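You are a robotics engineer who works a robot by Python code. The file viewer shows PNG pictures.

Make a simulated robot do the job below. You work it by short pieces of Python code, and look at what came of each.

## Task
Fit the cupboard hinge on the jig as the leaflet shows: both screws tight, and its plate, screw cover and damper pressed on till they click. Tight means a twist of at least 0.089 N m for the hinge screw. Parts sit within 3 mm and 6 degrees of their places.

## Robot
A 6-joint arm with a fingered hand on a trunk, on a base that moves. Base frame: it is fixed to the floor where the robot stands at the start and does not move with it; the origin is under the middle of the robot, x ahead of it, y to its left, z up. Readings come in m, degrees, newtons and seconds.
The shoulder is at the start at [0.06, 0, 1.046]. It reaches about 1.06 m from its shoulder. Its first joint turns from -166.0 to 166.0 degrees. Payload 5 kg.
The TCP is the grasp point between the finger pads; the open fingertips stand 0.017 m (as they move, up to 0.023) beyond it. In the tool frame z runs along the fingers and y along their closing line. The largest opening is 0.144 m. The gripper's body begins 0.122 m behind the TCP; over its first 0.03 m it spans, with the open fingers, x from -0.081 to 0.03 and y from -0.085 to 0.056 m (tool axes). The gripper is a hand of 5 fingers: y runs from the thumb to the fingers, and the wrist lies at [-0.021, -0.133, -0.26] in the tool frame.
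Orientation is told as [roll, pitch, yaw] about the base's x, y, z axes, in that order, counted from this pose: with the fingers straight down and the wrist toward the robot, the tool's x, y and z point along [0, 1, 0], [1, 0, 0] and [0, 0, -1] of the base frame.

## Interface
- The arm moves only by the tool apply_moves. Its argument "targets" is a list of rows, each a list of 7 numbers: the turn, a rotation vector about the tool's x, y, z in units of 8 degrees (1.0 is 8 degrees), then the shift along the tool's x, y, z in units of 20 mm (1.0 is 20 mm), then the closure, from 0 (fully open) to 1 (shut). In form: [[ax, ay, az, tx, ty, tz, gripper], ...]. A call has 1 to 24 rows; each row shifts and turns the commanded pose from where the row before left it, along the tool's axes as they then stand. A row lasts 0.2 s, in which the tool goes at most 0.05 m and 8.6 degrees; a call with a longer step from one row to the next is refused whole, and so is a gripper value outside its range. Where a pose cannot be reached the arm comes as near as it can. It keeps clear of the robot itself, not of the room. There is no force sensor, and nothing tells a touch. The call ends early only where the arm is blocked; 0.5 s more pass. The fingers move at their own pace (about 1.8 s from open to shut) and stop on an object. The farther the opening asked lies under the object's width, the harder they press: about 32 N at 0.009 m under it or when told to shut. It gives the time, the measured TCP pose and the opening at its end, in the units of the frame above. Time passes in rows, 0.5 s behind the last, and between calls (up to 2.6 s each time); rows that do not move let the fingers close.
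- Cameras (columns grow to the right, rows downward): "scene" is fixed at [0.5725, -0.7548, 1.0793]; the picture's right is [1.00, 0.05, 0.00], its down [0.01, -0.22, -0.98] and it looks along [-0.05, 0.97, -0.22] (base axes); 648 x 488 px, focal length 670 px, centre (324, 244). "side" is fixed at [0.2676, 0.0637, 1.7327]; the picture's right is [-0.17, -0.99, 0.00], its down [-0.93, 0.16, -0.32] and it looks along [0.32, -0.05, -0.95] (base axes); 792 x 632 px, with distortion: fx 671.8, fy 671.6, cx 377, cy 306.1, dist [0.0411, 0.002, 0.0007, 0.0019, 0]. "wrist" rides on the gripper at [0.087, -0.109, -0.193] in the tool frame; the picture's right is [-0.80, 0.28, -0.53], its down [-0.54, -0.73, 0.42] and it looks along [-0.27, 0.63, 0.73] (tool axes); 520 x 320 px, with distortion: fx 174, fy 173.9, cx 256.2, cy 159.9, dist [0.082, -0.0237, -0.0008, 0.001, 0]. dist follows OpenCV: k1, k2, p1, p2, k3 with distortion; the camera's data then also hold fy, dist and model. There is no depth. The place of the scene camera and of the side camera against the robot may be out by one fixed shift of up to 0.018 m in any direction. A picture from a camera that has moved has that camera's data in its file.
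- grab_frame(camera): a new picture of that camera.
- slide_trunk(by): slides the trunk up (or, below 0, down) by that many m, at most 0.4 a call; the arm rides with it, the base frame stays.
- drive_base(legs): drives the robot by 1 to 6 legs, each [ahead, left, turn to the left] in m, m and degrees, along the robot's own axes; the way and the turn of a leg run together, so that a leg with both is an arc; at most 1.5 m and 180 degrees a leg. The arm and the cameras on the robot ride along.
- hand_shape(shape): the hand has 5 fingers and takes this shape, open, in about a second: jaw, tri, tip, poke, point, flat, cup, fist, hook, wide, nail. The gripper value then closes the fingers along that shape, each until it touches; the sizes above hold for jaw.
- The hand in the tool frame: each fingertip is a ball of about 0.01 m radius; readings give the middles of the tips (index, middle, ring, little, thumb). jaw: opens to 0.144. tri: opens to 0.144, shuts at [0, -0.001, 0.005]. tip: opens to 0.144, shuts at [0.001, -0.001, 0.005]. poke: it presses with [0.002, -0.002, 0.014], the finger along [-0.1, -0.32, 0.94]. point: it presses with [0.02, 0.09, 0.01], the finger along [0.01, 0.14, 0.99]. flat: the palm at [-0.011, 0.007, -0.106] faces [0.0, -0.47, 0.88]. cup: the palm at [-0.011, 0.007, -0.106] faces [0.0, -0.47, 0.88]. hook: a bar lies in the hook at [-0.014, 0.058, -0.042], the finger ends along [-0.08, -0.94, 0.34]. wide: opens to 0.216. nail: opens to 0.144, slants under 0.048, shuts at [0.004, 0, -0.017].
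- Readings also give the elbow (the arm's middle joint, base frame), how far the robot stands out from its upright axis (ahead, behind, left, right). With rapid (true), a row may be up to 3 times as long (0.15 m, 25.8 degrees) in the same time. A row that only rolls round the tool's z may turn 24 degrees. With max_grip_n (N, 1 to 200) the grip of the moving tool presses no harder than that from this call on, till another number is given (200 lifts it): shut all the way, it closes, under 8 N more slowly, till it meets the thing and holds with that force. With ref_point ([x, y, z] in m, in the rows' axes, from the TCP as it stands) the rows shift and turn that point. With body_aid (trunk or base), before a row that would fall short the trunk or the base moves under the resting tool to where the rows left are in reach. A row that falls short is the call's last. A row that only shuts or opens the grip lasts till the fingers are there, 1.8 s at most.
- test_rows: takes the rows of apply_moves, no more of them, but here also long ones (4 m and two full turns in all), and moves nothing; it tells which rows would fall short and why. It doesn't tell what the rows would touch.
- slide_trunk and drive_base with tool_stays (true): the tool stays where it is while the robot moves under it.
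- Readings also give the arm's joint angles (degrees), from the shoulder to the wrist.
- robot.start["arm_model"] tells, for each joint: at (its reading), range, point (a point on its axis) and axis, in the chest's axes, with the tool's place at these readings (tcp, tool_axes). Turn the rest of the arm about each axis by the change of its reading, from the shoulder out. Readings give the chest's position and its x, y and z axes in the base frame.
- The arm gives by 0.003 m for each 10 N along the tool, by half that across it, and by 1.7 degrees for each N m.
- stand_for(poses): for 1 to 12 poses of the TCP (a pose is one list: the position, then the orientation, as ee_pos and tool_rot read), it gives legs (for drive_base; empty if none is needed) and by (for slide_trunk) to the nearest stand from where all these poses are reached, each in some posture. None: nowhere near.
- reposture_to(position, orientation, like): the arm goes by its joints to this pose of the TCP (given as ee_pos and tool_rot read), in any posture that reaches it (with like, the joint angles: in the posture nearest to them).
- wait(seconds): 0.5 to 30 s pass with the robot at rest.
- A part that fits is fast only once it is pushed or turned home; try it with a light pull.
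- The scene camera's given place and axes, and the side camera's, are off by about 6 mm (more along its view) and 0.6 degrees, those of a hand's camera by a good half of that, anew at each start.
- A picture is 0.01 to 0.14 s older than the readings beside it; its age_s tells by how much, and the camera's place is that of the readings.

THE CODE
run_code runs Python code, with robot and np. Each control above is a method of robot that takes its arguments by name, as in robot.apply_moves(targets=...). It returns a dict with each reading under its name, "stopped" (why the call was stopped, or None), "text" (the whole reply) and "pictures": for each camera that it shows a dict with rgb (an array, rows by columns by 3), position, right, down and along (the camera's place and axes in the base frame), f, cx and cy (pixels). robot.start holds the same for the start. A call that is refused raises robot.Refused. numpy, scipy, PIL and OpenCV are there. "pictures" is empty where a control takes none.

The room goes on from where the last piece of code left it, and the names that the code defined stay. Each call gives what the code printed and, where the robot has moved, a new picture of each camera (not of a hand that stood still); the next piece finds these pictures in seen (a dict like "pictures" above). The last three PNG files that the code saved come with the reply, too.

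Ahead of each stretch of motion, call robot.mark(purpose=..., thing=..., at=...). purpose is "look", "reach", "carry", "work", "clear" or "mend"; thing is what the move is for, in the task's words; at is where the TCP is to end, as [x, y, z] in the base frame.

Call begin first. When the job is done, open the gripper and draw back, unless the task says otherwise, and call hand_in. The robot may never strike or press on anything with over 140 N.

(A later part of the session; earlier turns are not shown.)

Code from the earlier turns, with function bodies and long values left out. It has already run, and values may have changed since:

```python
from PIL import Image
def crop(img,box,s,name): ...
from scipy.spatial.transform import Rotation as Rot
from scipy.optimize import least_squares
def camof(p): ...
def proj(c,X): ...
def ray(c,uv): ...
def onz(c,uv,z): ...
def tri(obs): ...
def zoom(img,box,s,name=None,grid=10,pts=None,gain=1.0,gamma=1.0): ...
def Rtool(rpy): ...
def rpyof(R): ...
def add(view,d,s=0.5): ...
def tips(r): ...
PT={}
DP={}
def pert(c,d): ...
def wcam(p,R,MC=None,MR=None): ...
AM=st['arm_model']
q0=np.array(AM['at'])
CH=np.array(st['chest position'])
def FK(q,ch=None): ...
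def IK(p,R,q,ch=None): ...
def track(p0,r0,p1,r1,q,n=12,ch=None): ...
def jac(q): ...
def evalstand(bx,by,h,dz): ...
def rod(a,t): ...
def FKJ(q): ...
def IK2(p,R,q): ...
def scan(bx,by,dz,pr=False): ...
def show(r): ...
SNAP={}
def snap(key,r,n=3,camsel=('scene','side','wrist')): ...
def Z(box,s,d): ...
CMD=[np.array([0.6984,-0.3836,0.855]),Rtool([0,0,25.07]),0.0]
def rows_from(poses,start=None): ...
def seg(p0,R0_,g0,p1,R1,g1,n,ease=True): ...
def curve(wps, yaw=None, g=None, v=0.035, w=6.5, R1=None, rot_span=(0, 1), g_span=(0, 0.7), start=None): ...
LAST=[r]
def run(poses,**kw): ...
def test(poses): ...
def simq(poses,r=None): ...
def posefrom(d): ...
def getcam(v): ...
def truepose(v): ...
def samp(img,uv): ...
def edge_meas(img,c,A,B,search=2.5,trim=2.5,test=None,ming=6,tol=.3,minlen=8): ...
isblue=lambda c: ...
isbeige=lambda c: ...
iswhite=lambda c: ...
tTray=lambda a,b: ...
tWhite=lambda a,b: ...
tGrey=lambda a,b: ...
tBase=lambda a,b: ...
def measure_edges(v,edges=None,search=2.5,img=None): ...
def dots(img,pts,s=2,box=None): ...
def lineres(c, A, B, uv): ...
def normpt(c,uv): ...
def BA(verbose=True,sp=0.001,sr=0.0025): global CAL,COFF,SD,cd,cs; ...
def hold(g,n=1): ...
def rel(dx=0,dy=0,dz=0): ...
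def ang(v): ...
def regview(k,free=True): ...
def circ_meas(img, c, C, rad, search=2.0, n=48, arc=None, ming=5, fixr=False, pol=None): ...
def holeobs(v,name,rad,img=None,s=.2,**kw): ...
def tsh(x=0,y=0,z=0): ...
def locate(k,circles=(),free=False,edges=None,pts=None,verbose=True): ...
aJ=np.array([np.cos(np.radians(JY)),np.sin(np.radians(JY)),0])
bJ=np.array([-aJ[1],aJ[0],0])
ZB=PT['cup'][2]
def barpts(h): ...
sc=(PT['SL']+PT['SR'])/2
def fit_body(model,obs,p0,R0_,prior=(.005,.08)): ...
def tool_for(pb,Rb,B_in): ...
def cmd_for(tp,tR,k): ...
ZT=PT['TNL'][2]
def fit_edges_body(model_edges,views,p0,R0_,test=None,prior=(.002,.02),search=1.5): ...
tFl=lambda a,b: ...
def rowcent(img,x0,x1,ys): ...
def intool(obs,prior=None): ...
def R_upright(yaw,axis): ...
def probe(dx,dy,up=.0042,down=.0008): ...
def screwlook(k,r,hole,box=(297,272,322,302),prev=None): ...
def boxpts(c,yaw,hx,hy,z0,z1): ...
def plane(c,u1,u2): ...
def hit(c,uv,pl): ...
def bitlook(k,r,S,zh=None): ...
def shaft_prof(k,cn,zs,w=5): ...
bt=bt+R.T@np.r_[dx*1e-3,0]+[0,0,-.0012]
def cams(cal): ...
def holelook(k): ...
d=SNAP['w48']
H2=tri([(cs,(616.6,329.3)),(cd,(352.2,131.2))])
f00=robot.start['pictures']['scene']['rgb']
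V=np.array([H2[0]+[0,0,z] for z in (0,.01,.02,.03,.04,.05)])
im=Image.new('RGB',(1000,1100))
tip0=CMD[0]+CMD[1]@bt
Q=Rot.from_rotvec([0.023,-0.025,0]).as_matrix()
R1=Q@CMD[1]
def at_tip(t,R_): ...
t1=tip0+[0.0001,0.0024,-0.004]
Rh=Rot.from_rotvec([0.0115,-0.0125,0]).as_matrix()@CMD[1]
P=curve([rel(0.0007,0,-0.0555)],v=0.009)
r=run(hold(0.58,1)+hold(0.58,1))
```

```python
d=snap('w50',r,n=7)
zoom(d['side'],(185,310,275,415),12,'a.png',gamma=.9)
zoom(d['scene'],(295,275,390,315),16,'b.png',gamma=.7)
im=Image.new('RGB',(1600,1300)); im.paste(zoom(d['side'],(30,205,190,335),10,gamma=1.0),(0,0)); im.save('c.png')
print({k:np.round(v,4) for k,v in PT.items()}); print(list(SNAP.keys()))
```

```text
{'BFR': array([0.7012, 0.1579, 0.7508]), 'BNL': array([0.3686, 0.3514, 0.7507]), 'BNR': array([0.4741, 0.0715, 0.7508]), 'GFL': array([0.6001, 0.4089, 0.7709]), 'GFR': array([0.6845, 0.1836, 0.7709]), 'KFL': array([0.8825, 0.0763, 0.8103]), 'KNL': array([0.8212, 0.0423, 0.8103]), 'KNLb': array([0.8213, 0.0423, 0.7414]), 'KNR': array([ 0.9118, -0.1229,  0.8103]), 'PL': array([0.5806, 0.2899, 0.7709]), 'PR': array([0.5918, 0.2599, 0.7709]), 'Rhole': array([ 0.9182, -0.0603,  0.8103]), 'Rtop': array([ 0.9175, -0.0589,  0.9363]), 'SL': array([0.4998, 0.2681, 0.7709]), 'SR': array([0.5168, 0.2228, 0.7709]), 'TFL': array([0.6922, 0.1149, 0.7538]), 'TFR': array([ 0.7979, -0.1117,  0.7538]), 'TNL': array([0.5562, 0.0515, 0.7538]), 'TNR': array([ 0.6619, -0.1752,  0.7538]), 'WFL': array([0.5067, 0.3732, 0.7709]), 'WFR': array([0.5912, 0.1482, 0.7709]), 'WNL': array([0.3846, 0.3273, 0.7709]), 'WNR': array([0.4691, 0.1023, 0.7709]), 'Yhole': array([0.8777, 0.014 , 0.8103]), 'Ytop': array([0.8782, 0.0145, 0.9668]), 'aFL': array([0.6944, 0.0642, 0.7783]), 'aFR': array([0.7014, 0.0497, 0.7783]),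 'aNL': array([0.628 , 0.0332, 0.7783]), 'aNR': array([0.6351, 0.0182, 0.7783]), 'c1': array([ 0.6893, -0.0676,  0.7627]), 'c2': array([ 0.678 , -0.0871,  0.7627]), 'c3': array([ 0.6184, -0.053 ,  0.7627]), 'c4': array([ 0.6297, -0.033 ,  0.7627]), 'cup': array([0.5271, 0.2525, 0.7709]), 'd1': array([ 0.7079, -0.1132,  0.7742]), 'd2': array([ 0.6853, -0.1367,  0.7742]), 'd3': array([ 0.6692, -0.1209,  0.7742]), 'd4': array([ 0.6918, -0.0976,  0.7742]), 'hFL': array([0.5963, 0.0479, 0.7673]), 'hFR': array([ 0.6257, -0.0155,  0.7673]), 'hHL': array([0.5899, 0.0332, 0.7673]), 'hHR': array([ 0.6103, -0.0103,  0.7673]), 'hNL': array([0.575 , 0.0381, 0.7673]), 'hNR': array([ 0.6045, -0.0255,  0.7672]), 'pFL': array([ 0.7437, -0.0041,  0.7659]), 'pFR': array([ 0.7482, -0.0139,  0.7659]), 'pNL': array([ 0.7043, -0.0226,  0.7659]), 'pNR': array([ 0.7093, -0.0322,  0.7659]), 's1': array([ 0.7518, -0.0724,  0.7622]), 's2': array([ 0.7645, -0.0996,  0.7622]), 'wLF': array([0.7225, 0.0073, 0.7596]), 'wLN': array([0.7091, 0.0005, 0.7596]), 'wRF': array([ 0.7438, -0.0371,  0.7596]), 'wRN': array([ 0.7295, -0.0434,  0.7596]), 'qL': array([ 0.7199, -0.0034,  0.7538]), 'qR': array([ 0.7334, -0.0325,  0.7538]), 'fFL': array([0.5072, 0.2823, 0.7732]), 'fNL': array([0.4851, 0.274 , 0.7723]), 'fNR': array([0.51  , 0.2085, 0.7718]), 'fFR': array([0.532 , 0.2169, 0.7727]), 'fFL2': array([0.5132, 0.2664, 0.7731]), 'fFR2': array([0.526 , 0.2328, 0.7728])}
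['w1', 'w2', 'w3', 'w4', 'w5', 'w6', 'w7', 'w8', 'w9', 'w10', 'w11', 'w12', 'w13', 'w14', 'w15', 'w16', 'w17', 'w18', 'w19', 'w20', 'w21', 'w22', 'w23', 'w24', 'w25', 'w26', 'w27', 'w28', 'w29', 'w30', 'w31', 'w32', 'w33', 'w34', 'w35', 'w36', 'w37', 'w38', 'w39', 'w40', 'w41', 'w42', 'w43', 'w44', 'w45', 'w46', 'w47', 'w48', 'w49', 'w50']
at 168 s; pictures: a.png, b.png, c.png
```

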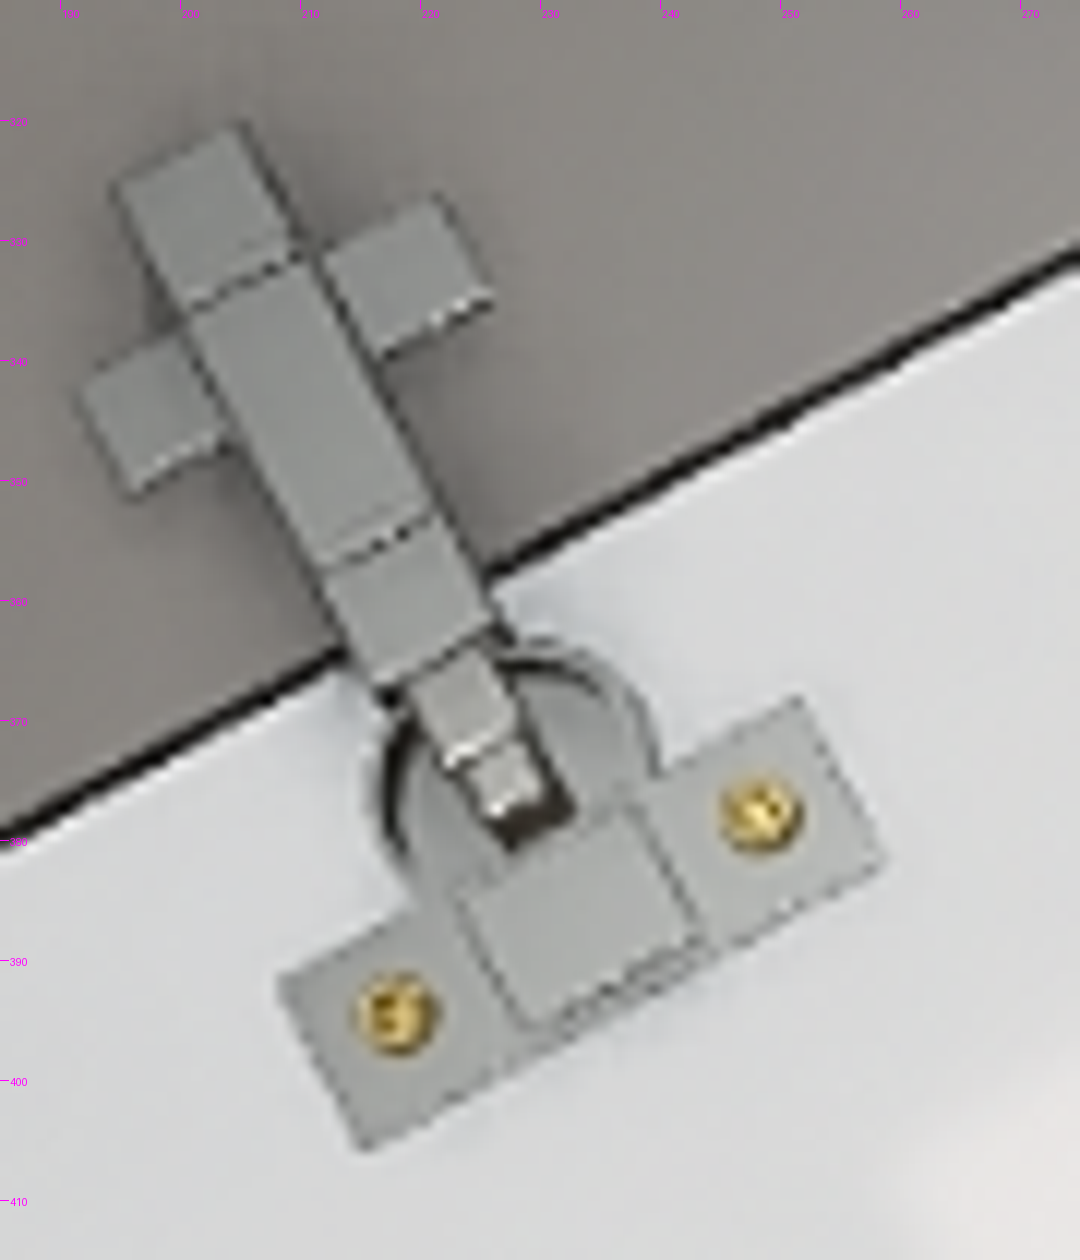

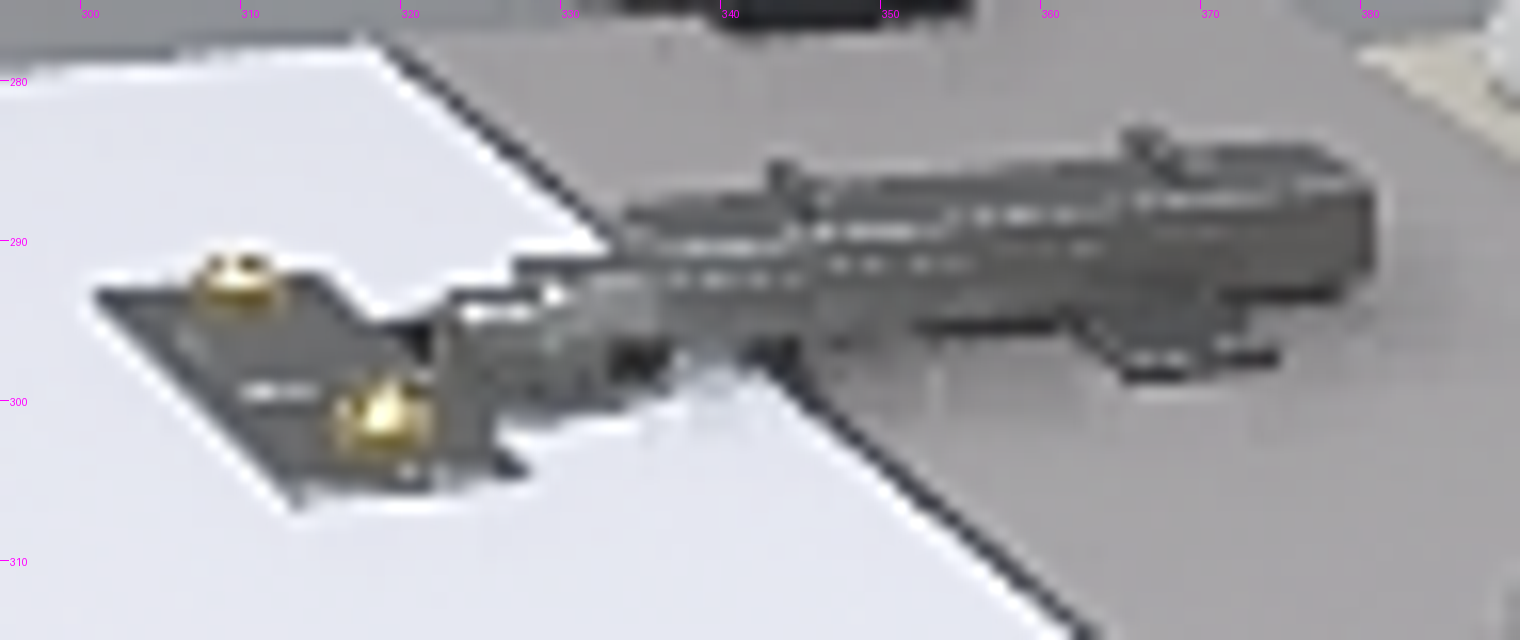

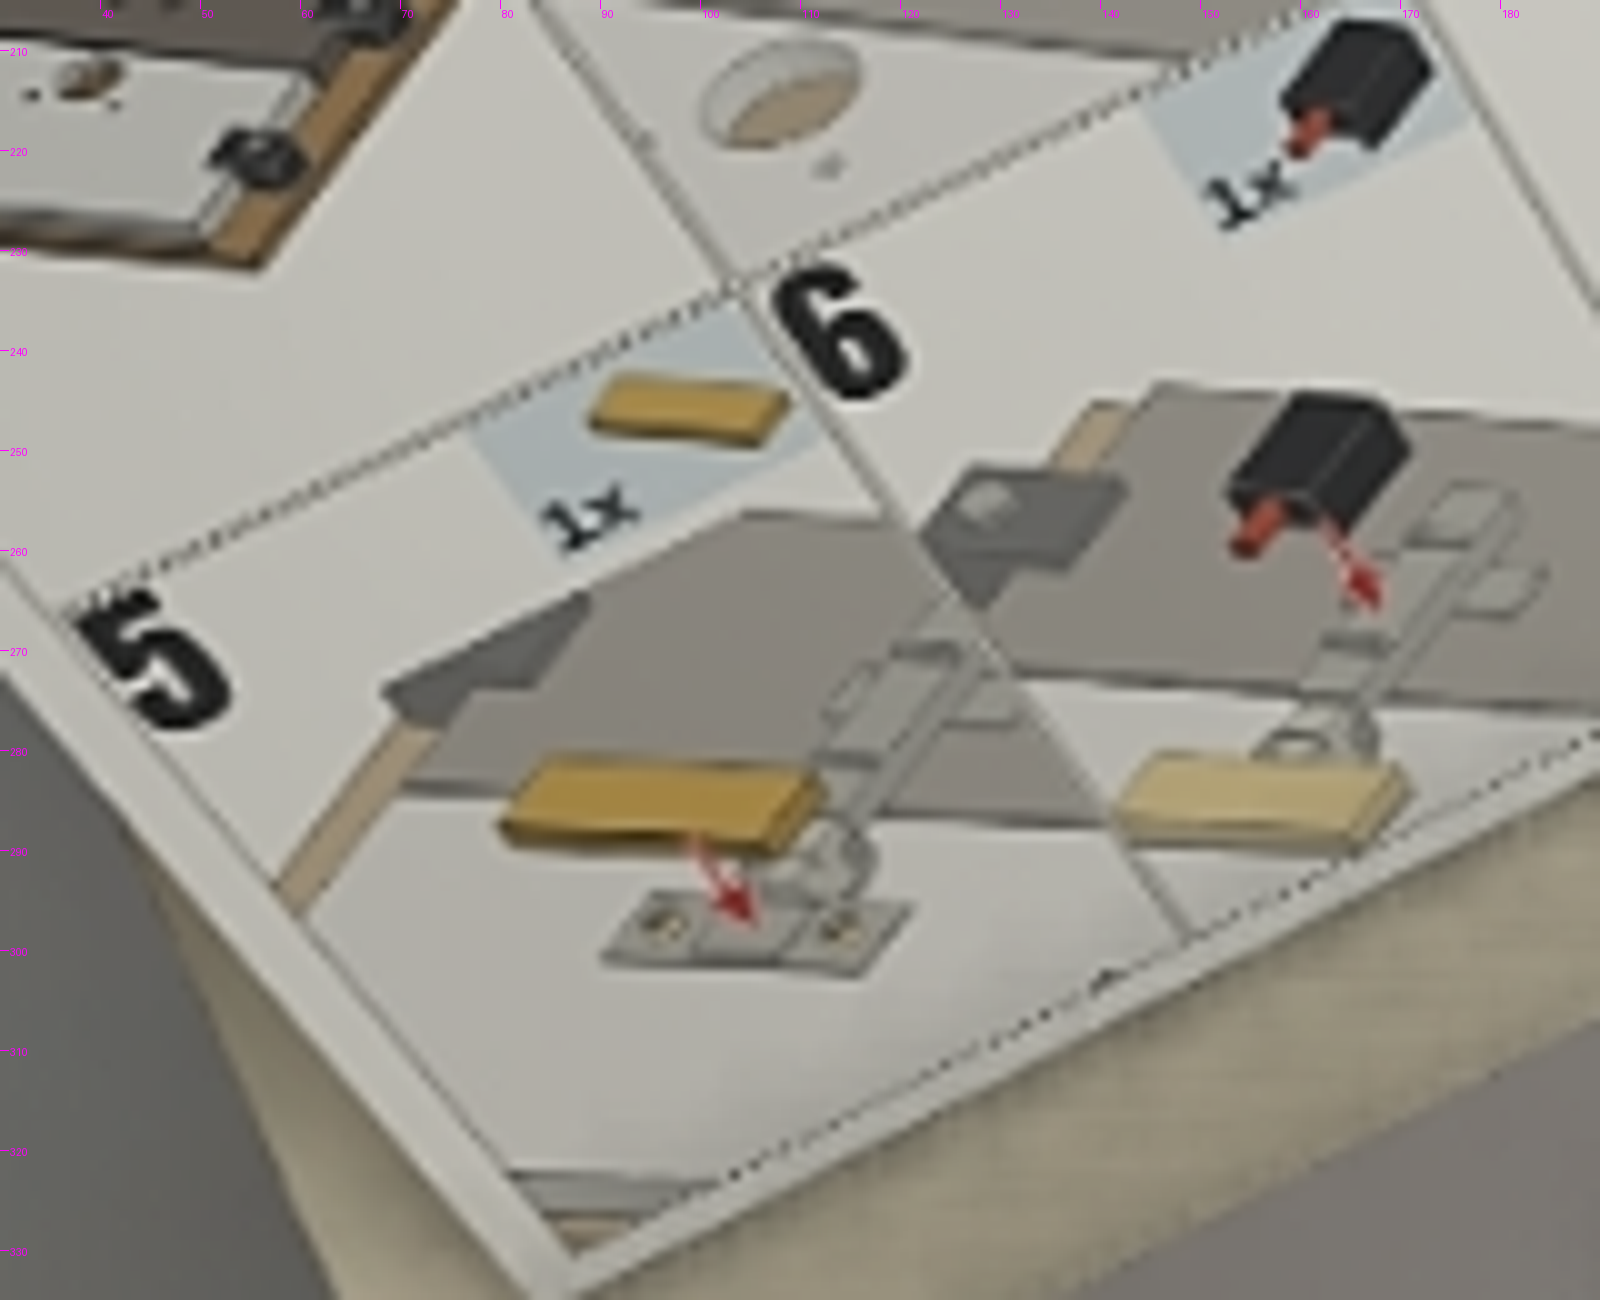

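```python
def JC(X): 
    X=np.array(X); return np.r_[(X[:2]-sc[:2])@aJ[:2],(X[:2]-sc[:2])@bJ[:2],X[2]-ZB]*1e3
def JP(a,b,z): return np.r_[sc[:2]+aJ[:2]*a*1e-3+bJ[:2]*b*1e-3,ZB+z*1e-3]
print(sc,aJ,bJ)
for n,z,L in (('flange',1.8,[(207.7,391.5),(251.7,367.7),(259,381.7),(215,406.3)]),('block',5,[(223,384.7),(237.5,376.6),(244,388.5),(229,396.2)]),('heads',5,[(218.1,394.4),(248.4,377.9)]),('ribs',14.5,[(212,357.3),(221.5,352.6),(200.3,336),(210.4,331)]),('knuckle',8,[(226,378),(230,375.8)]),('arm',13,[(194,325.6),(205,320),(216,367.3),(226.3,362)])):
    print(n,[JC(onz(cd,u,ZB+z*1e-3)).round(1).tolist() for u in L])
for u in [(343,285.2),(345,285.2),(365.3,283.3),(367.5,283.3),(334,288),(377,284.3)]:
    # far side b=+8
    f=lambda x: proj(cs,JP(x[0],7.5,x[1]))-u
    print(u,least_squares(f,[50,13]).x.round(1))
im=Image.new('RGB',(1600,1400)); im.paste(zoom(d['scene'],(390,372,495,440),15,gamma=.6),(0,0)); im.save('a.png')
im=Image.new('RGB',(1600,1000)); im.paste(zoom(d['side'],(400,218,480,295),12,gamma=.6),(0,0)); im.save('b.png')
zoom(d['wrist'],(0,105,115,195),13,'c.png',gamma=.6)
```

```text
[0.5083 0.2455 0.7709] [0.9357 0.3528 0.    ] [-0.3528  0.9357  0.    ]
flange [[12.5, 35.3, 1.8], [11.9, -35.0, 1.8], [-12.0, -34.8, 1.8], [-12.2, 35.5, 1.8]]
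block [[9.3, 11.7, 5.0], [9.5, -11.5, 5.0], [-10.9, -11.9, 5.0], [-10.1, 11.6, 5.0]]
heads [[0.2, 23.9, 5.0], [-0.2, -24.2, 5.0]]
ribs [[50.7, 6.9, 14.5], [50.1, -7.9, 14.5], [88.3, 7.8, 14.5], [87.7, -8.2, 14.5]]
knuckle [[15.1, 3.4, 8.0], [15.1, -2.9, 8.0]]
arm [[107.9, 9.1, 13.0], [107.6, -8.6, 13.0], [34.9, 8.5, 13.0], [34.5, -7.7, 13.0]]
(343, 285.2) [49.9 16.5]
(345, 285.2) [53.2 16.2]
(365.3, 283.3) [87.4 16.2]
(367.5, 283.3) [91.2 15.8]
(334, 288) [34.9 13.4]
(377, 284.3) [107.5  12.7]
at 168 s; pictures: a.png, b.png, c.png
```

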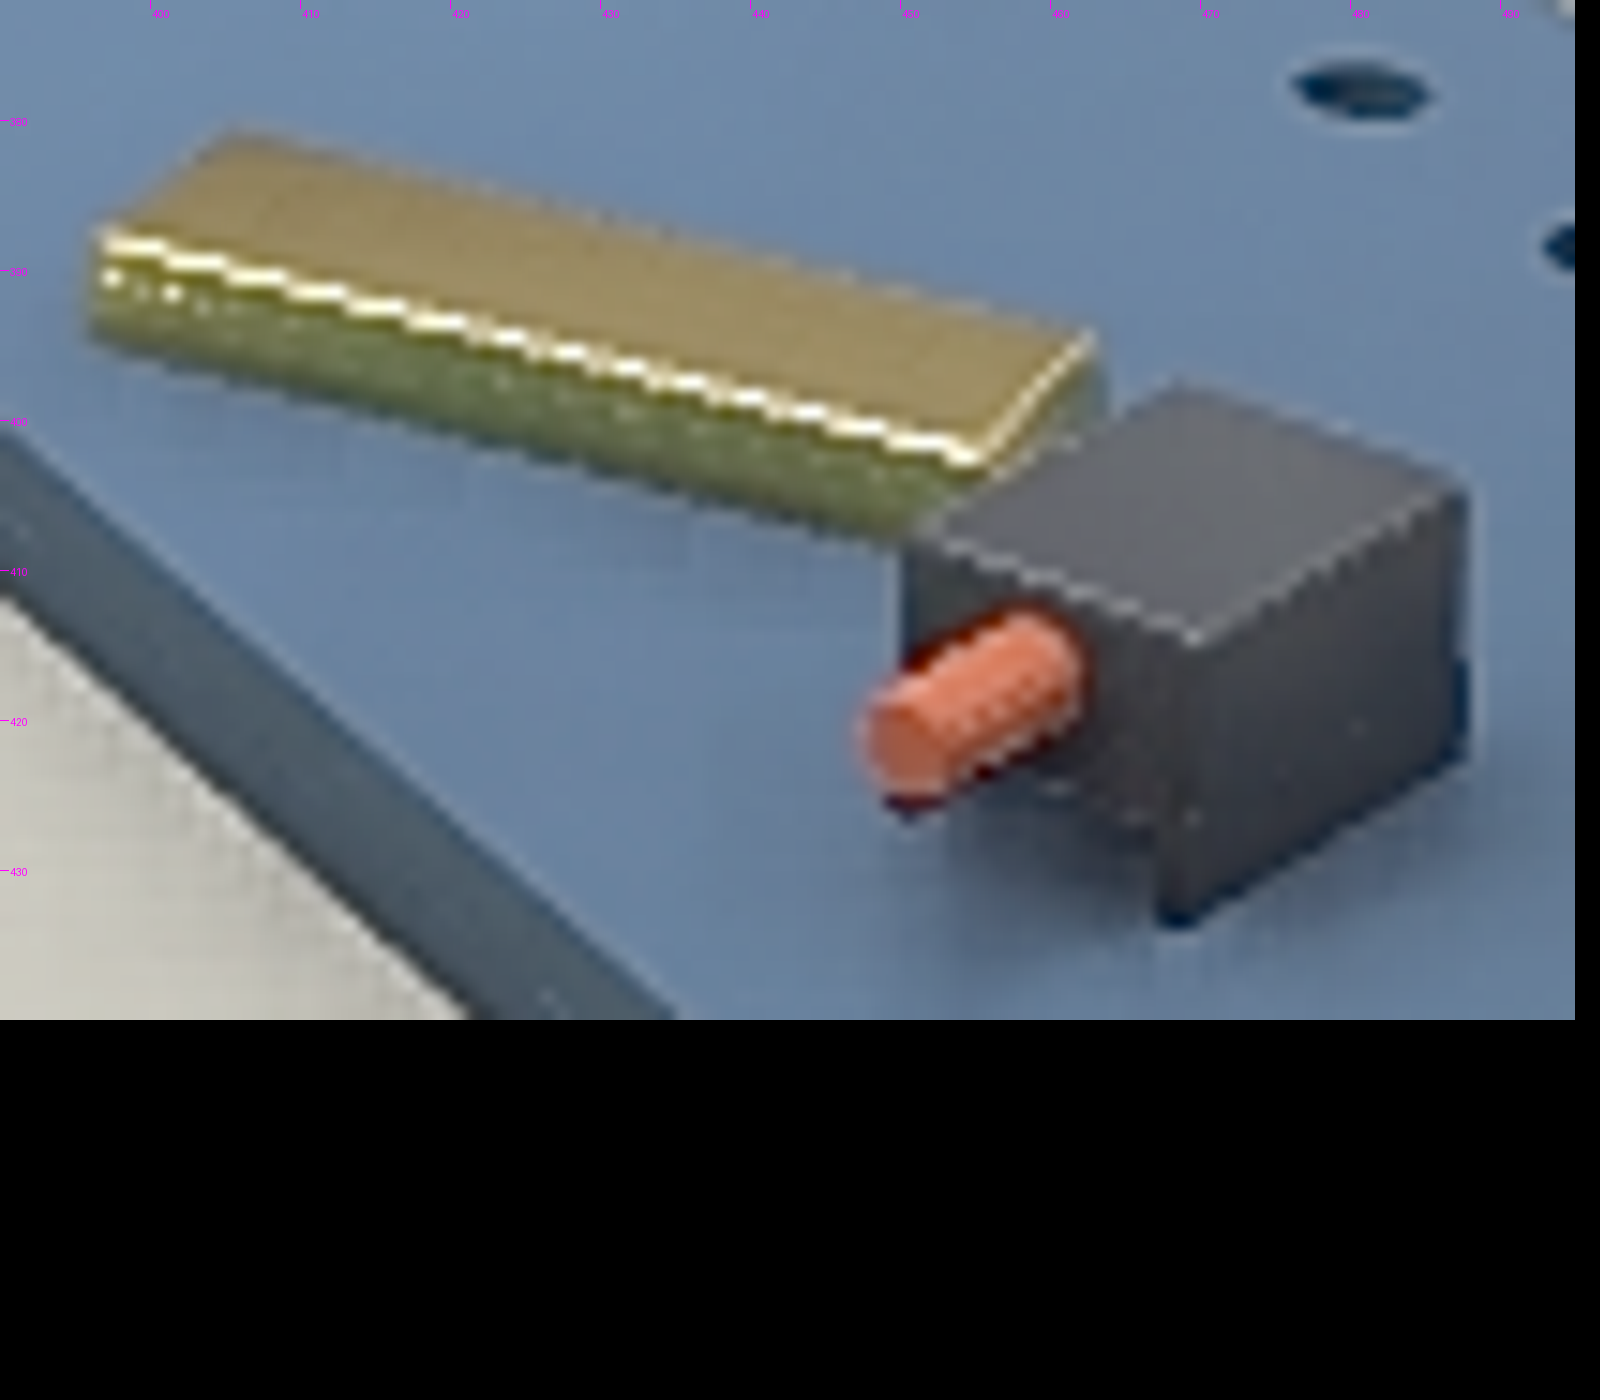

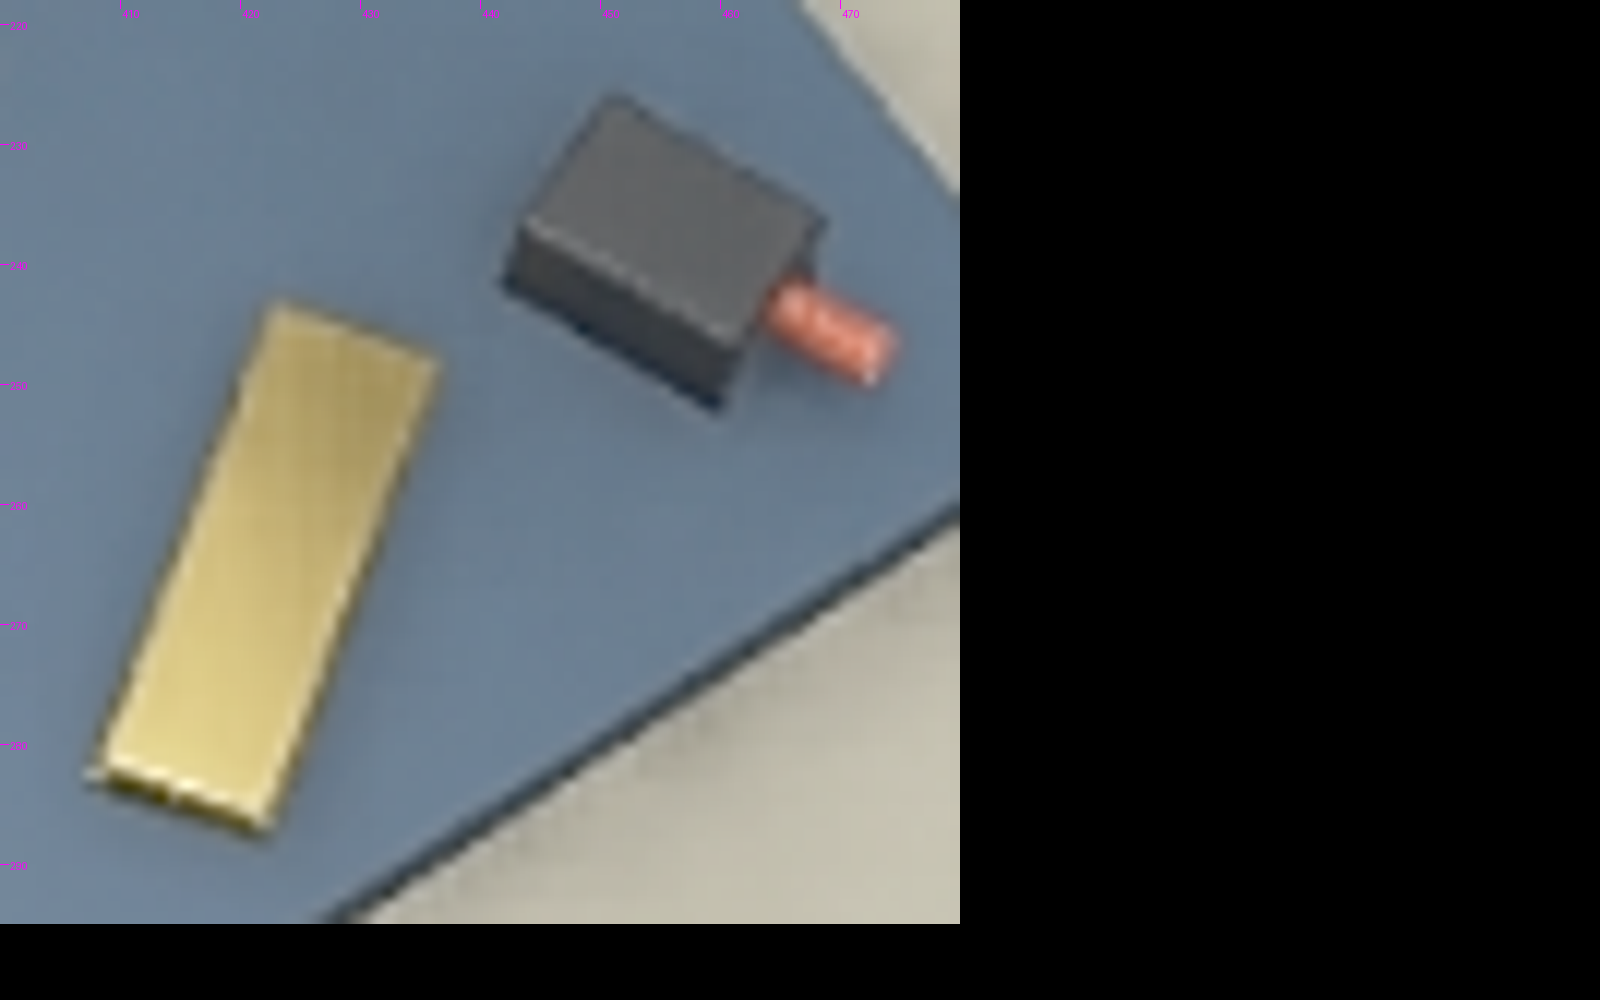

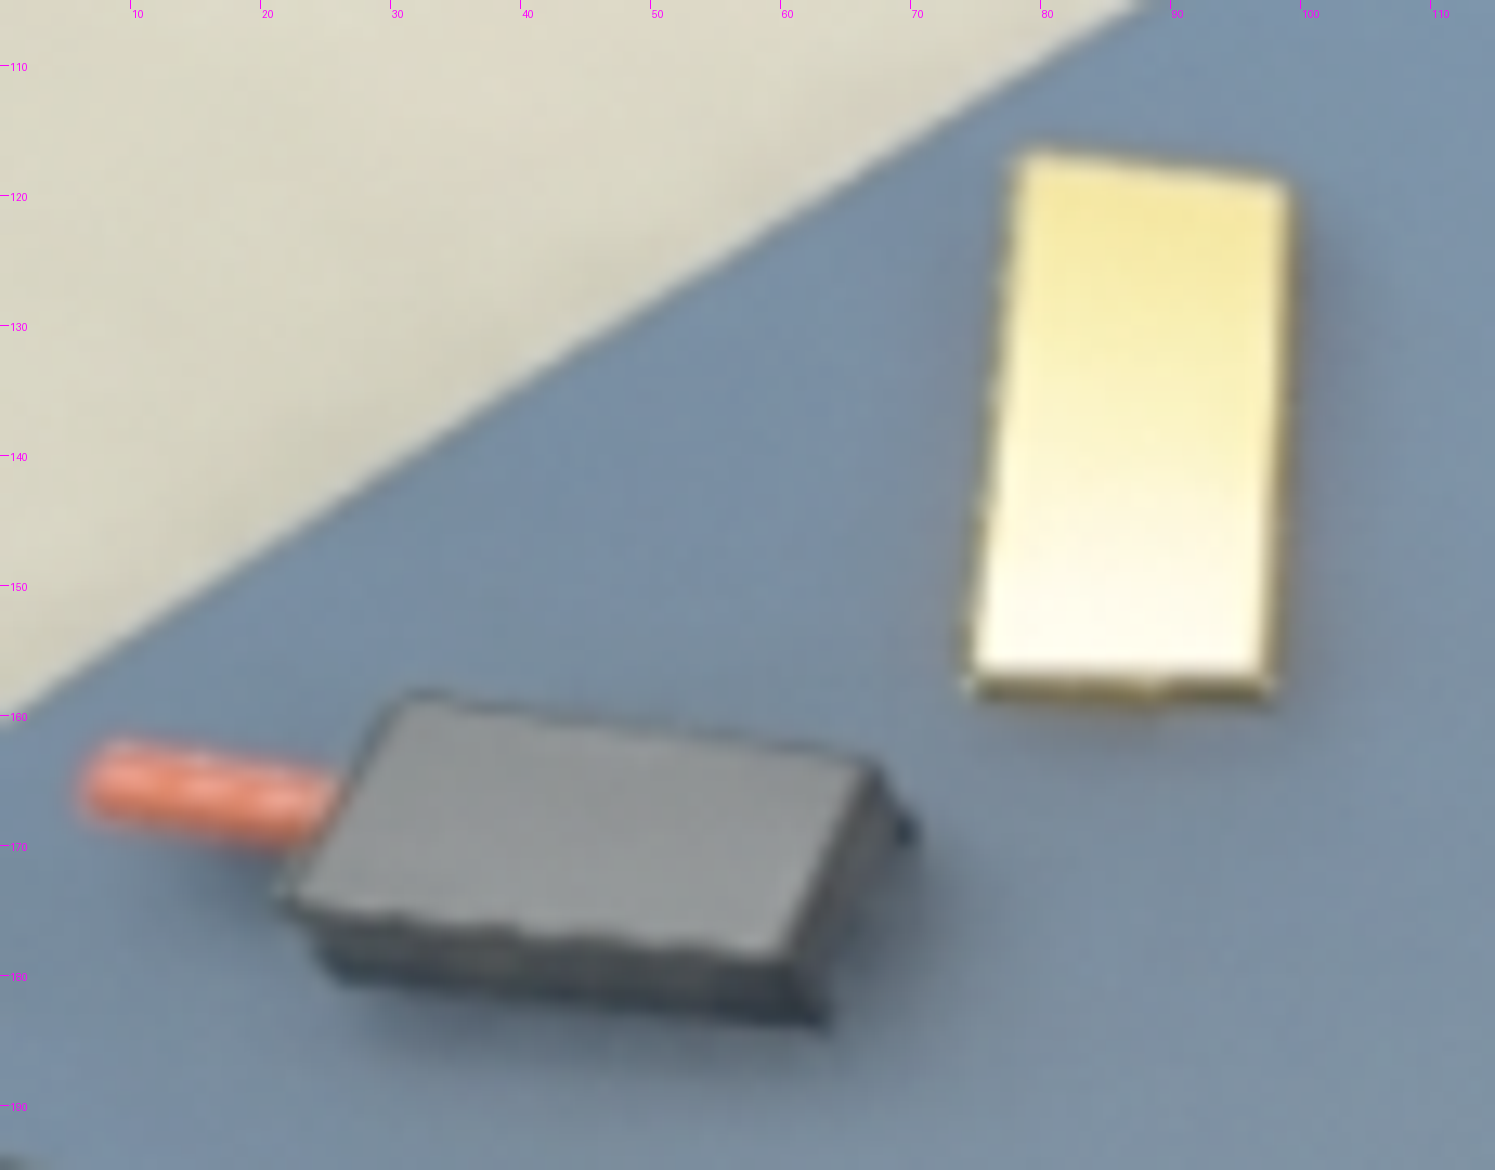

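```python
regview('w50',True); DP['w50']=np.zeros(6)
d=SNAP['w50']
# box fits from corner picks (scene+side), free size
def fitbox(obs,x0):
    def P_(x,s): 
        Rz=Rot.from_euler('z',x[2],degrees=True).as_matrix(); return np.r_[x[:2],ZT]+Rz@[s[0]*x[3]/2,s[1]*x[4]/2,s[2]*x[5]]
    s=least_squares(lambda x:np.concatenate([proj(c,P_(x,sg))-uv for c,sg,uv in obs]),x0,x_scale=[.001,.001,1,.001,.001,.001]); print(s.x.round(4),np.abs(s.fun).max().round(2)); return s.x
cov=fitbox([(cs,(-1,1,1),(405.3,380.3)),(cs,(-1,-1,1),(396.2,387.6)),(cs,(1,-1,1),(455.6,402.6)),(cs,(1,1,1),(463.3,394.3)),(cs,(-1,-1,0),(395.5,394.6)),
 (cd,(1,1,1),(422.7,242.8)),(cd,(1,-1,1),(436.8,248)),(cd,(-1,-1,1),(422.8,286.8)),(cd,(-1,1,1),(408,281.8)),(cd,(-1,-1,0),(421.8,288.3))],[.654,-.06,-30,.07,.024,.008])
dam=fitbox([(cs,(1,1,1),(468.7,397.3)),(cs,(1,-1,1),(488,404.3)),(cs,(-1,-1,1),(469.8,414.6)),(cs,(-1,1,1),(450.2,407)),(cs,(-1,-1,0),(469.2,434)),(cs,(1,-1,0),(487.8,422.6)),
 (cd,(1,-1,1),(451,225.3)),(cd,(-1,-1,1),(469,236)),(cd,(-1,1,1),(461.5,246.7)),(cd,(1,1,1),(443.2,236.3)),(cd,(1,1,0),(441.6,242)),(cd,(-1,1,0),(459.8,252.5))],[.689,-.117,46,.032,.022,.02])
def simq2(poses,dz=0,q=None,r=None):
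    r=r or LAST[0]; q=np.array(r['joint angles']) if q is None else q; A=np.array(r['chest axes']).T; c=np.array(r['chest position'])+[0,0,dz]; ms=1; mx=0; Q=[]
    for p,R,g in poses:
        q1,e,sv=IK2(A.T@(p-c)+CH,A.T@R,q); mx=max(mx,np.abs(q1-q).max()); q=q1; ms=min(ms,sv); Q.append(q)
    Q=np.array(Q); print('end q',q.round(0),'minsv',round(ms,3),'max dq',round(mx,1),'e',round(e,4),'min|q6|',np.abs(Q[:,5]).min().round(0),'q7',Q[:,6].min().round(0),Q[:,6].max().round(0),'q4max',Q[:,3].max().round(0)); return q
for dz in (0,-0.1,-0.2):
    print('trunk',dz)
    P0=curve([rel(0,0,.088)])
    s0=P0[-1]
    for yp,yl,yd in ((-30,-69.3,-44),(150,110.66,136)):
        P1=curve([[0.74,-0.02,0.99],[0.654,-0.06,0.88],[0.654,-0.06,0.772]],yaw=yp,start=s0,rot_span=(.15,.9)); q=simq2(P0+P1,0) if dz==0 else None
        if dz: 
            q=simq2(P0+P1,dz)
        P2=curve([[0.654,-0.06,0.83],[0.508,0.2455,0.83],[0.508,0.2455,0.79]],yaw=yl,start=P1[-1]); q=simq2(P2,dz,q)
        P3=curve([[0.508,0.2455,0.83],[0.689,-0.117,0.83],[0.689,-0.117,0.772]],yaw=yd,start=P2[-1]); q=simq2(P3,dz,q)
        print()
```

```text
[  0.6538  -0.0601 -29.7764   0.0694   0.0233   0.0089] 0.57
[ 0.6873 -0.1186 47.2606  0.0328  0.0229  0.0207] 0.47
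trunk 0
Traceback (most recent call last):
  File "code93", line 22, in <module>
    P1=curve([[0.74,-0.02,0.99],[0.654,-0.06,0.88],[0.654,-0.06,0.772]],yaw=yp,start=s0,rot_span=(.15,.9)); q=simq2(P0+P1,0) if dz==0 else None
                                                                                                              ~~~~~^^^^^^^^^
  File "code93", line 15, in simq2
    q1,e,sv=IK2(A.T@(p-c)+CH,A.T@R,q); mx=max(mx,np.abs(q1-q).max()); q=q1; ms=min(ms,sv); Q.append(q)
            ~~~^^^^^^^^^^^^^^^^^^^^^^
  File "code11", line 14, in IK2
    a,b,J=FKJ(q); e=np.r_[p-a,.3*Rot.from_matrix(R@b.T).as_rotvec()]
          ~~~^^^
  File "code11", line 9, in FKJ
    ps.append(R@JP[i]+t); ax.append(R@JAn[i]); Ri=rod(JAn[i],np.radians(q[i]-q0[i])); t=t+R@(JP[i]-Ri@JP[i]); R=R@Ri
                ~~^^^
TypeError: 'function' object is not subscriptable
at 168 s; pictures: none, as the robot has not moved
```

```python
jp=JP
JP=np.array(AM['point']); print(q0, np.array(AM['at']))
for dz in (0,-0.1,-0.2):
    print('trunk',dz)
    P0=curve([rel(0,0,.088)]); s0=P0[-1]
    for yp,yl,yd in ((-30,-69.3,-43),(150,110.66,137)):
        P1=curve([[0.74,-0.02,0.99],[0.654,-0.06,0.88],[0.654,-0.06,0.772]],yaw=yp,start=s0,rot_span=(.15,.9)); q=simq2(P0+P1,dz)
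        P2=curve([[0.654,-0.06,0.83],[0.508,0.2455,0.83],[0.508,0.2455,0.79]],yaw=yl,start=P1[-1]); q=simq2(P2,dz,q)
        P3=curve([[0.508,0.2455,0.83],[0.689,-0.117,0.83],[0.689,-0.117,0.772]],yaw=yd,start=P2[-1]); q=simq2(P3,dz,q)
        print()
```

```text
[ 57.99  -5.16   0.   120.01  24.68  59.97 -96.36] [ 57.99  -5.16   0.   120.01  24.68  59.97 -96.36]
trunk 0
end q [-15.  24.   0. 136. -92.  41. 135.] minsv 0.008 max dq 87.7 e 0.0 min|q6| 4.0 q7 -142.0 135.0 q4max 144.0
end q [-48.  51.   0.  80. -51.  97. 123.] minsv 0.075 max dq 7.5 e 0.0 min|q6| 43.0 q7 120.0 129.0 q4max 136.0
end q [ -7.  26.   0. 132. -86.  43. 132.] minsv 0.076 max dq 6.4 e 0.0 min|q6| 43.0 q7 119.0 132.0 q4max 132.0

end q [  11.   41.    0.  102.    4.   80. -176.] minsv 0.069 max dq 9.4 e 0.0 min|q6| 80.0 q7 -176.0 -141.0 q4max 104.0
end q [ -24.   33.    0.  113.   58.   40. -131.] minsv 0.074 max dq 6.1 e 0.0 min|q6| 40.0 q7 -174.0 -128.0 q4max 113.0
end q [  20.   42.    0.  100.    7.   79. -173.] minsv 0.078 max dq 5.2 e 0.0 min|q6| 42.0 q7 -173.0 -128.0 q4max 116.0

trunk -0.1
end q [-15.   7.   0. 137. -74.  47. 109.] minsv 0.042 max dq 27.0 e 0.0 min|q6| 23.0 q7 -141.0 109.0 q4max 140.0
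end q [-48.  42.   0.  80. -56. 108. 114.] minsv 0.088 max dq 7.4 e 0.0 min|q6| 50.0 q7 100.0 114.0 q4max 135.0
end q [ -7.  10.   0. 133. -72.  50. 109.] minsv 0.088 max dq 6.4 e 0.0 min|q6| 50.0 q7 100.0 112.0 q4max 133.0

end q [  11.   30.    0.  102.   -2.   92. -175.] minsv 0.047 max dq 16.1 e 0.0 min|q6| 92.0 q7 -176.0 -141.0 q4max 102.0
end q [ -24.   22.    0.  112.   43.   47. -115.] minsv 0.09 max dq 7.4 e 0.0 min|q6| 47.0 q7 -174.0 -114.0 q4max 112.0
end q [  20.   31.    0.  101.    1.   91. -172.] minsv 0.095 max dq 6.1 e 0.0 min|q6| 49.0 q7 -172.0 -114.0 q4max 114.0

trunk -0.2
end q [ -16.  130.    0. -109. -141.  182.  -63.] minsv 0.0 max dq 37.3 e 0.0929 min|q6| 132.0 q7 -171.0 -63.0 q4max 28.0
end q [ -51.  100.    0.  -49. -137.  173.   18.] minsv 0.001 max dq 30.7 e 0.2355 min|q6| 172.0 q7 -63.0 18.0 q4max -49.0
end q [  -8.  129.    0. -106. -142.  181.  -58.] minsv 0.001 max dq 30.9 e 0.092 min|q6| 170.0 q7 -59.0 20.0 q4max -48.0

end q [  15.  114.    0.  -73.  -13.  180. -162.] minsv 0.008 max dq 37.3 e 0.2488 min|q6| 132.0 q7 -163.0 -143.0 q4max 28.0
end q [ -24.  119.    0.  -85.  -59.  186. -131.] minsv 0.002 max dq 12.5 e 0.0 min|q6| 178.0 q7 -161.0 -131.0 q4max -75.0
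end q [  23.  112.    0.  -71.  -26.  179. -170.] minsv 0.001 max dq 14.2 e 0.2332 min|q6| 179.0 q7 -170.0 -129.0 q4max -71.0
at 168 s; pictures: none, as the robot has not moved
```

```python
f=robot.start['pictures']['side']['rgb']
def circ(c,r_): return np.array([[c[0]+r_*np.cos(t),c[1]+r_*np.sin(t),0.15] for t in np.linspace(0,2*np.pi,40)])
nb=np.array([0.2,-0.27])+0.11*np.array([np.sin(np.radians(25)),-np.cos(np.radians(25))])
zoom(f,(0,0,792,632),1.6,'a.png',grid=50,pts=proj(cd,circ(nb,.33)))
for sh in (0.08,0.11,0.14):
    r_=dict(LAST[0]); dv=sh*np.array([np.sin(np.radians(25)),-np.cos(np.radians(25)),0]); r_['chest position']=np.array(r_['chest position'])+dv; print(sh)
    P0=curve([rel(0,0,.088)]); s0=P0[-1]
    P1=curve([[0.74,-0.02,0.99],[0.654,-0.06,0.88],[0.654,-0.06,0.772]],yaw=150.2,start=s0,rot_span=(.15,.9)); q=simq2(P0+P1,0,r=r_)
    P2=curve([[0.654,-0.06,0.83],[0.508,0.2455,0.83],[0.508,0.2455,0.79]],yaw=110.66,start=P1[-1]); q=simq2(P2,0,q,r=r_)
    P3=curve([[0.508,0.2455,0.83],[0.689,-0.117,0.83],[0.689,-0.117,0.772]],yaw=137.3,start=P2[-1]); q=simq2(P3,0,q,r=r_)
print(robot.stand_for(poses=[[0.654,-0.06,0.772,0,0,150.2],[0.508,0.2455,0.79,0,0,110.7],[0.687,-0.1186,0.772,0,0,137.3]])['text'])
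```

```text
0.08
end q [   2.   40.    0.  104.   11.   76. -170.] minsv 0.076 max dq 8.8 e 0.0 min|q6| 76.0 q7 -170.0 -134.0 q4max 106.0
end q [ -32.   38.    0.  105.   58.   37. -120.] minsv 0.067 max dq 6.2 e 0.0 min|q6| 37.0 q7 -168.0 -118.0 q4max 110.0
end q [  11.   39.    0.  105.   14.   74. -168.] minsv 0.071 max dq 5.1 e 0.0 min|q6| 39.0 q7 -168.0 -118.0 q4max 113.0
0.11
end q [  -1.   40.    0.  104.   13.   75. -168.] minsv 0.078 max dq 9.5 e 0.0 min|q6| 75.0 q7 -168.0 -131.0 q4max 106.0
end q [ -35.   39.    0.  101.   57.   36. -116.] minsv 0.065 max dq 6.4 e 0.0 min|q6| 36.0 q7 -166.0 -114.0 q4max 108.0
end q [   8.   39.    0.  106.   16.   72. -166.] minsv 0.069 max dq 5.4 e 0.0 min|q6| 38.0 q7 -166.0 -113.0 q4max 112.0
0.14
end q [  -4.   40.    0.  103.   15.   74. -166.] minsv 0.079 max dq 12.0 e 0.0 min|q6| 74.0 q7 -166.0 -129.0 q4max 106.0
end q [ -37.   41.    0.   98.   55.   35. -111.] minsv 0.063 max dq 6.7 e 0.0 min|q6| 35.0 q7 -164.0 -109.0 q4max 107.0
end q [   5.   39.    0.  107.   19.   71. -164.] minsv 0.068 max dq 5.7 e 0.0 min|q6| 37.0 q7 -164.0 -109.0 q4max 111.0
legs: []
by: 0.0
at 168 s; pictures: scene, wrist, side, a.png
```

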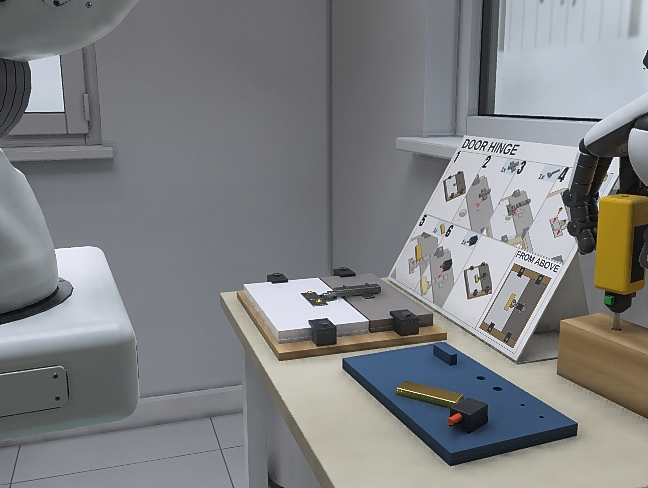

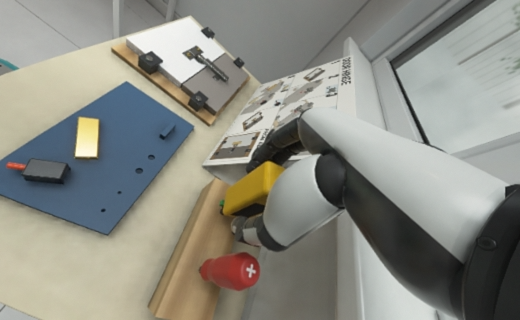

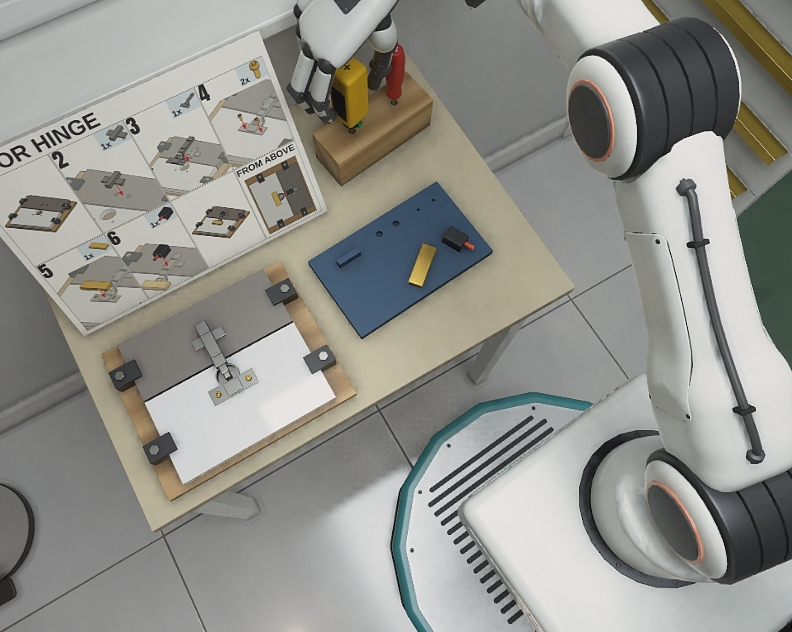

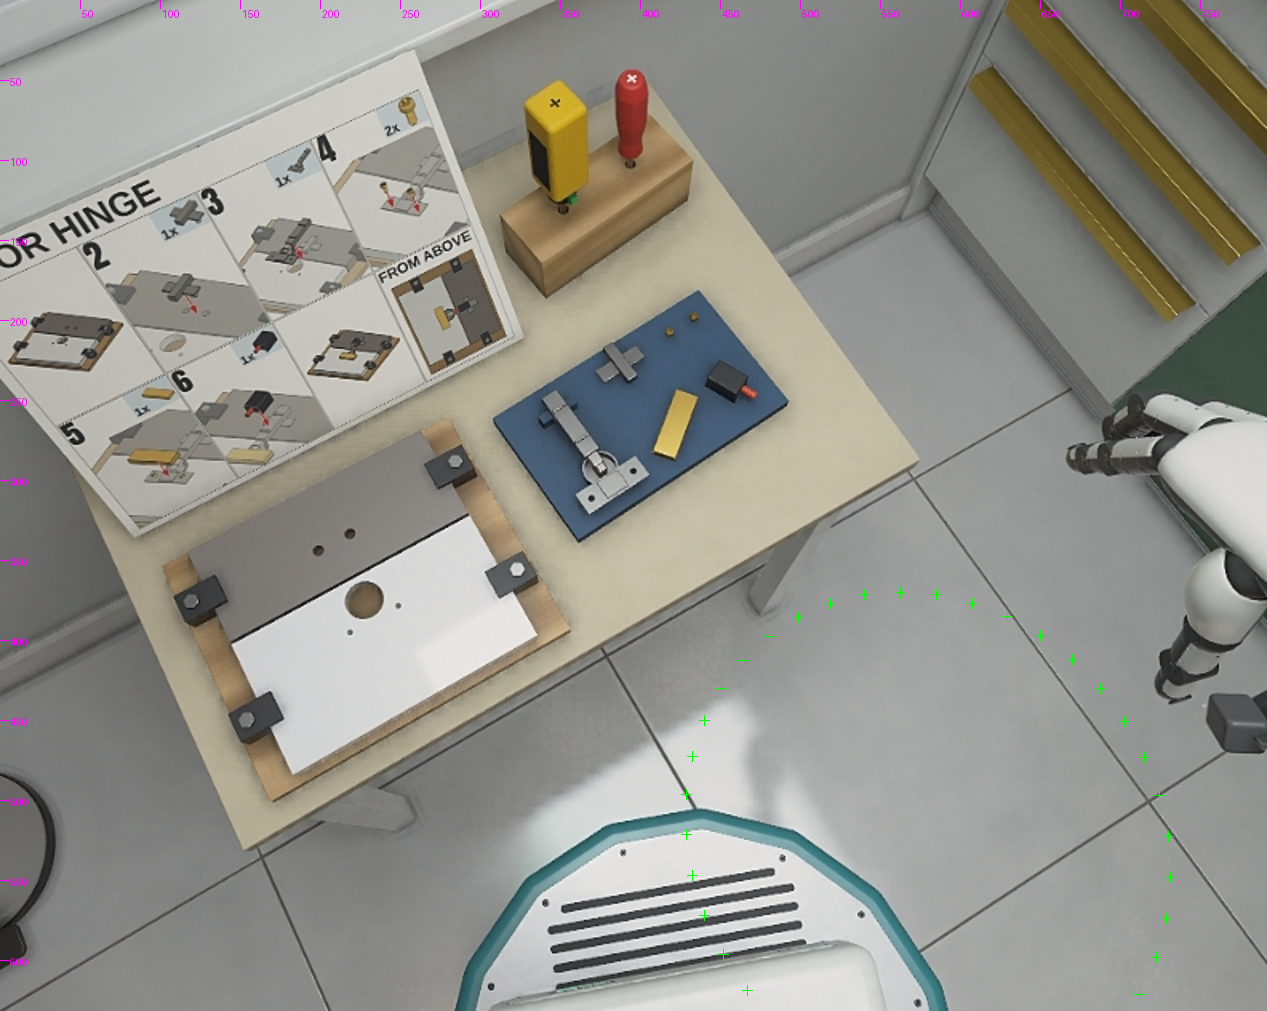

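```python
robot.mark(purpose="clear",thing="cordless driver",at=[0.874,0.0145,0.998])
P=curve([rel(0,0,.075)],v=0.02)
P+=curve([[CMD[0][0],CMD[0][1],1.003],[0.74,0.015,1.0],[0.63,0.05,0.91]],yaw=135,g=0.4,v=0.04,start=P[-1],rot_span=(.4,1),g_span=(.55,1))
print([np.round(x[0],3).tolist() for x in P]); simq(P)
r=run(P)
robot.mark(purpose="reach",thing="screw cover",at=[0.654,-0.06,0.80])
r0=r; r=robot.drive_base(legs=[[0,-0.12,0]]); print(r['text'])
```

```text
[[0.874, 0.015, 0.926], [0.874, 0.015, 0.948], [0.874, 0.015, 0.97], [0.874, 0.015, 0.985], [0.861, 0.015, 1.0], [0.827, 0.015, 1.002], [0.786, 0.015, 1.0], [0.743, 0.019, 0.991], [0.705, 0.027, 0.97], [0.674, 0.036, 0.946], [0.648, 0.044, 0.925], [0.63, 0.05, 0.91]]
end q [   1.   25.    0.  104.   13.   83. -154.] minsv 0.07 max dq 11.1 e 0.0
t 171.0 pos [0.6291, 0.0519, 0.909] rot [0.3, 0.1, 134.9] err mm [-0.9  1.9 -1. ] open 0.0852 q [1.1, 25.2, 0.0, 103.9, 12.6, 83.3, -153.5] stop None
time: 172.5
ee_pos: [0.6789, -0.0543, 0.9081]
tool_rot: [0.3, 0.0, 135.0]
opening: 0.0851
shape: tri
fingertips: [[0.0118, 0.0528, 0.0045], [-0.0117, 0.0526, 0.0053], [-0.0348, -0.0092, -0.0779], [-0.0505, -0.0117, -0.088], [0.0003, -0.0555, 0.0037]]
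joint angles: [1.1, 25.2, 0.0, 104.0, 12.6, 83.3, -153.6]
elbow: [0.476, -0.2729, 1.397]
trunk travel left (down, up): [-0.505, 0.085]
robot x, y, heading: [0.2524, -0.3749, 25.4]
stands out: [0.659, 0.319, 0.319, 0.319]
chest position: [0.2499, -0.3742, 1.0964]
chest axes: [[0.9047, 0.4261, -0.0011], [-0.4261, 0.9047, -0.0004], [0.0008, 0.0009, 1.0]]
at 173 s; pictures: scene, wrist, side
```

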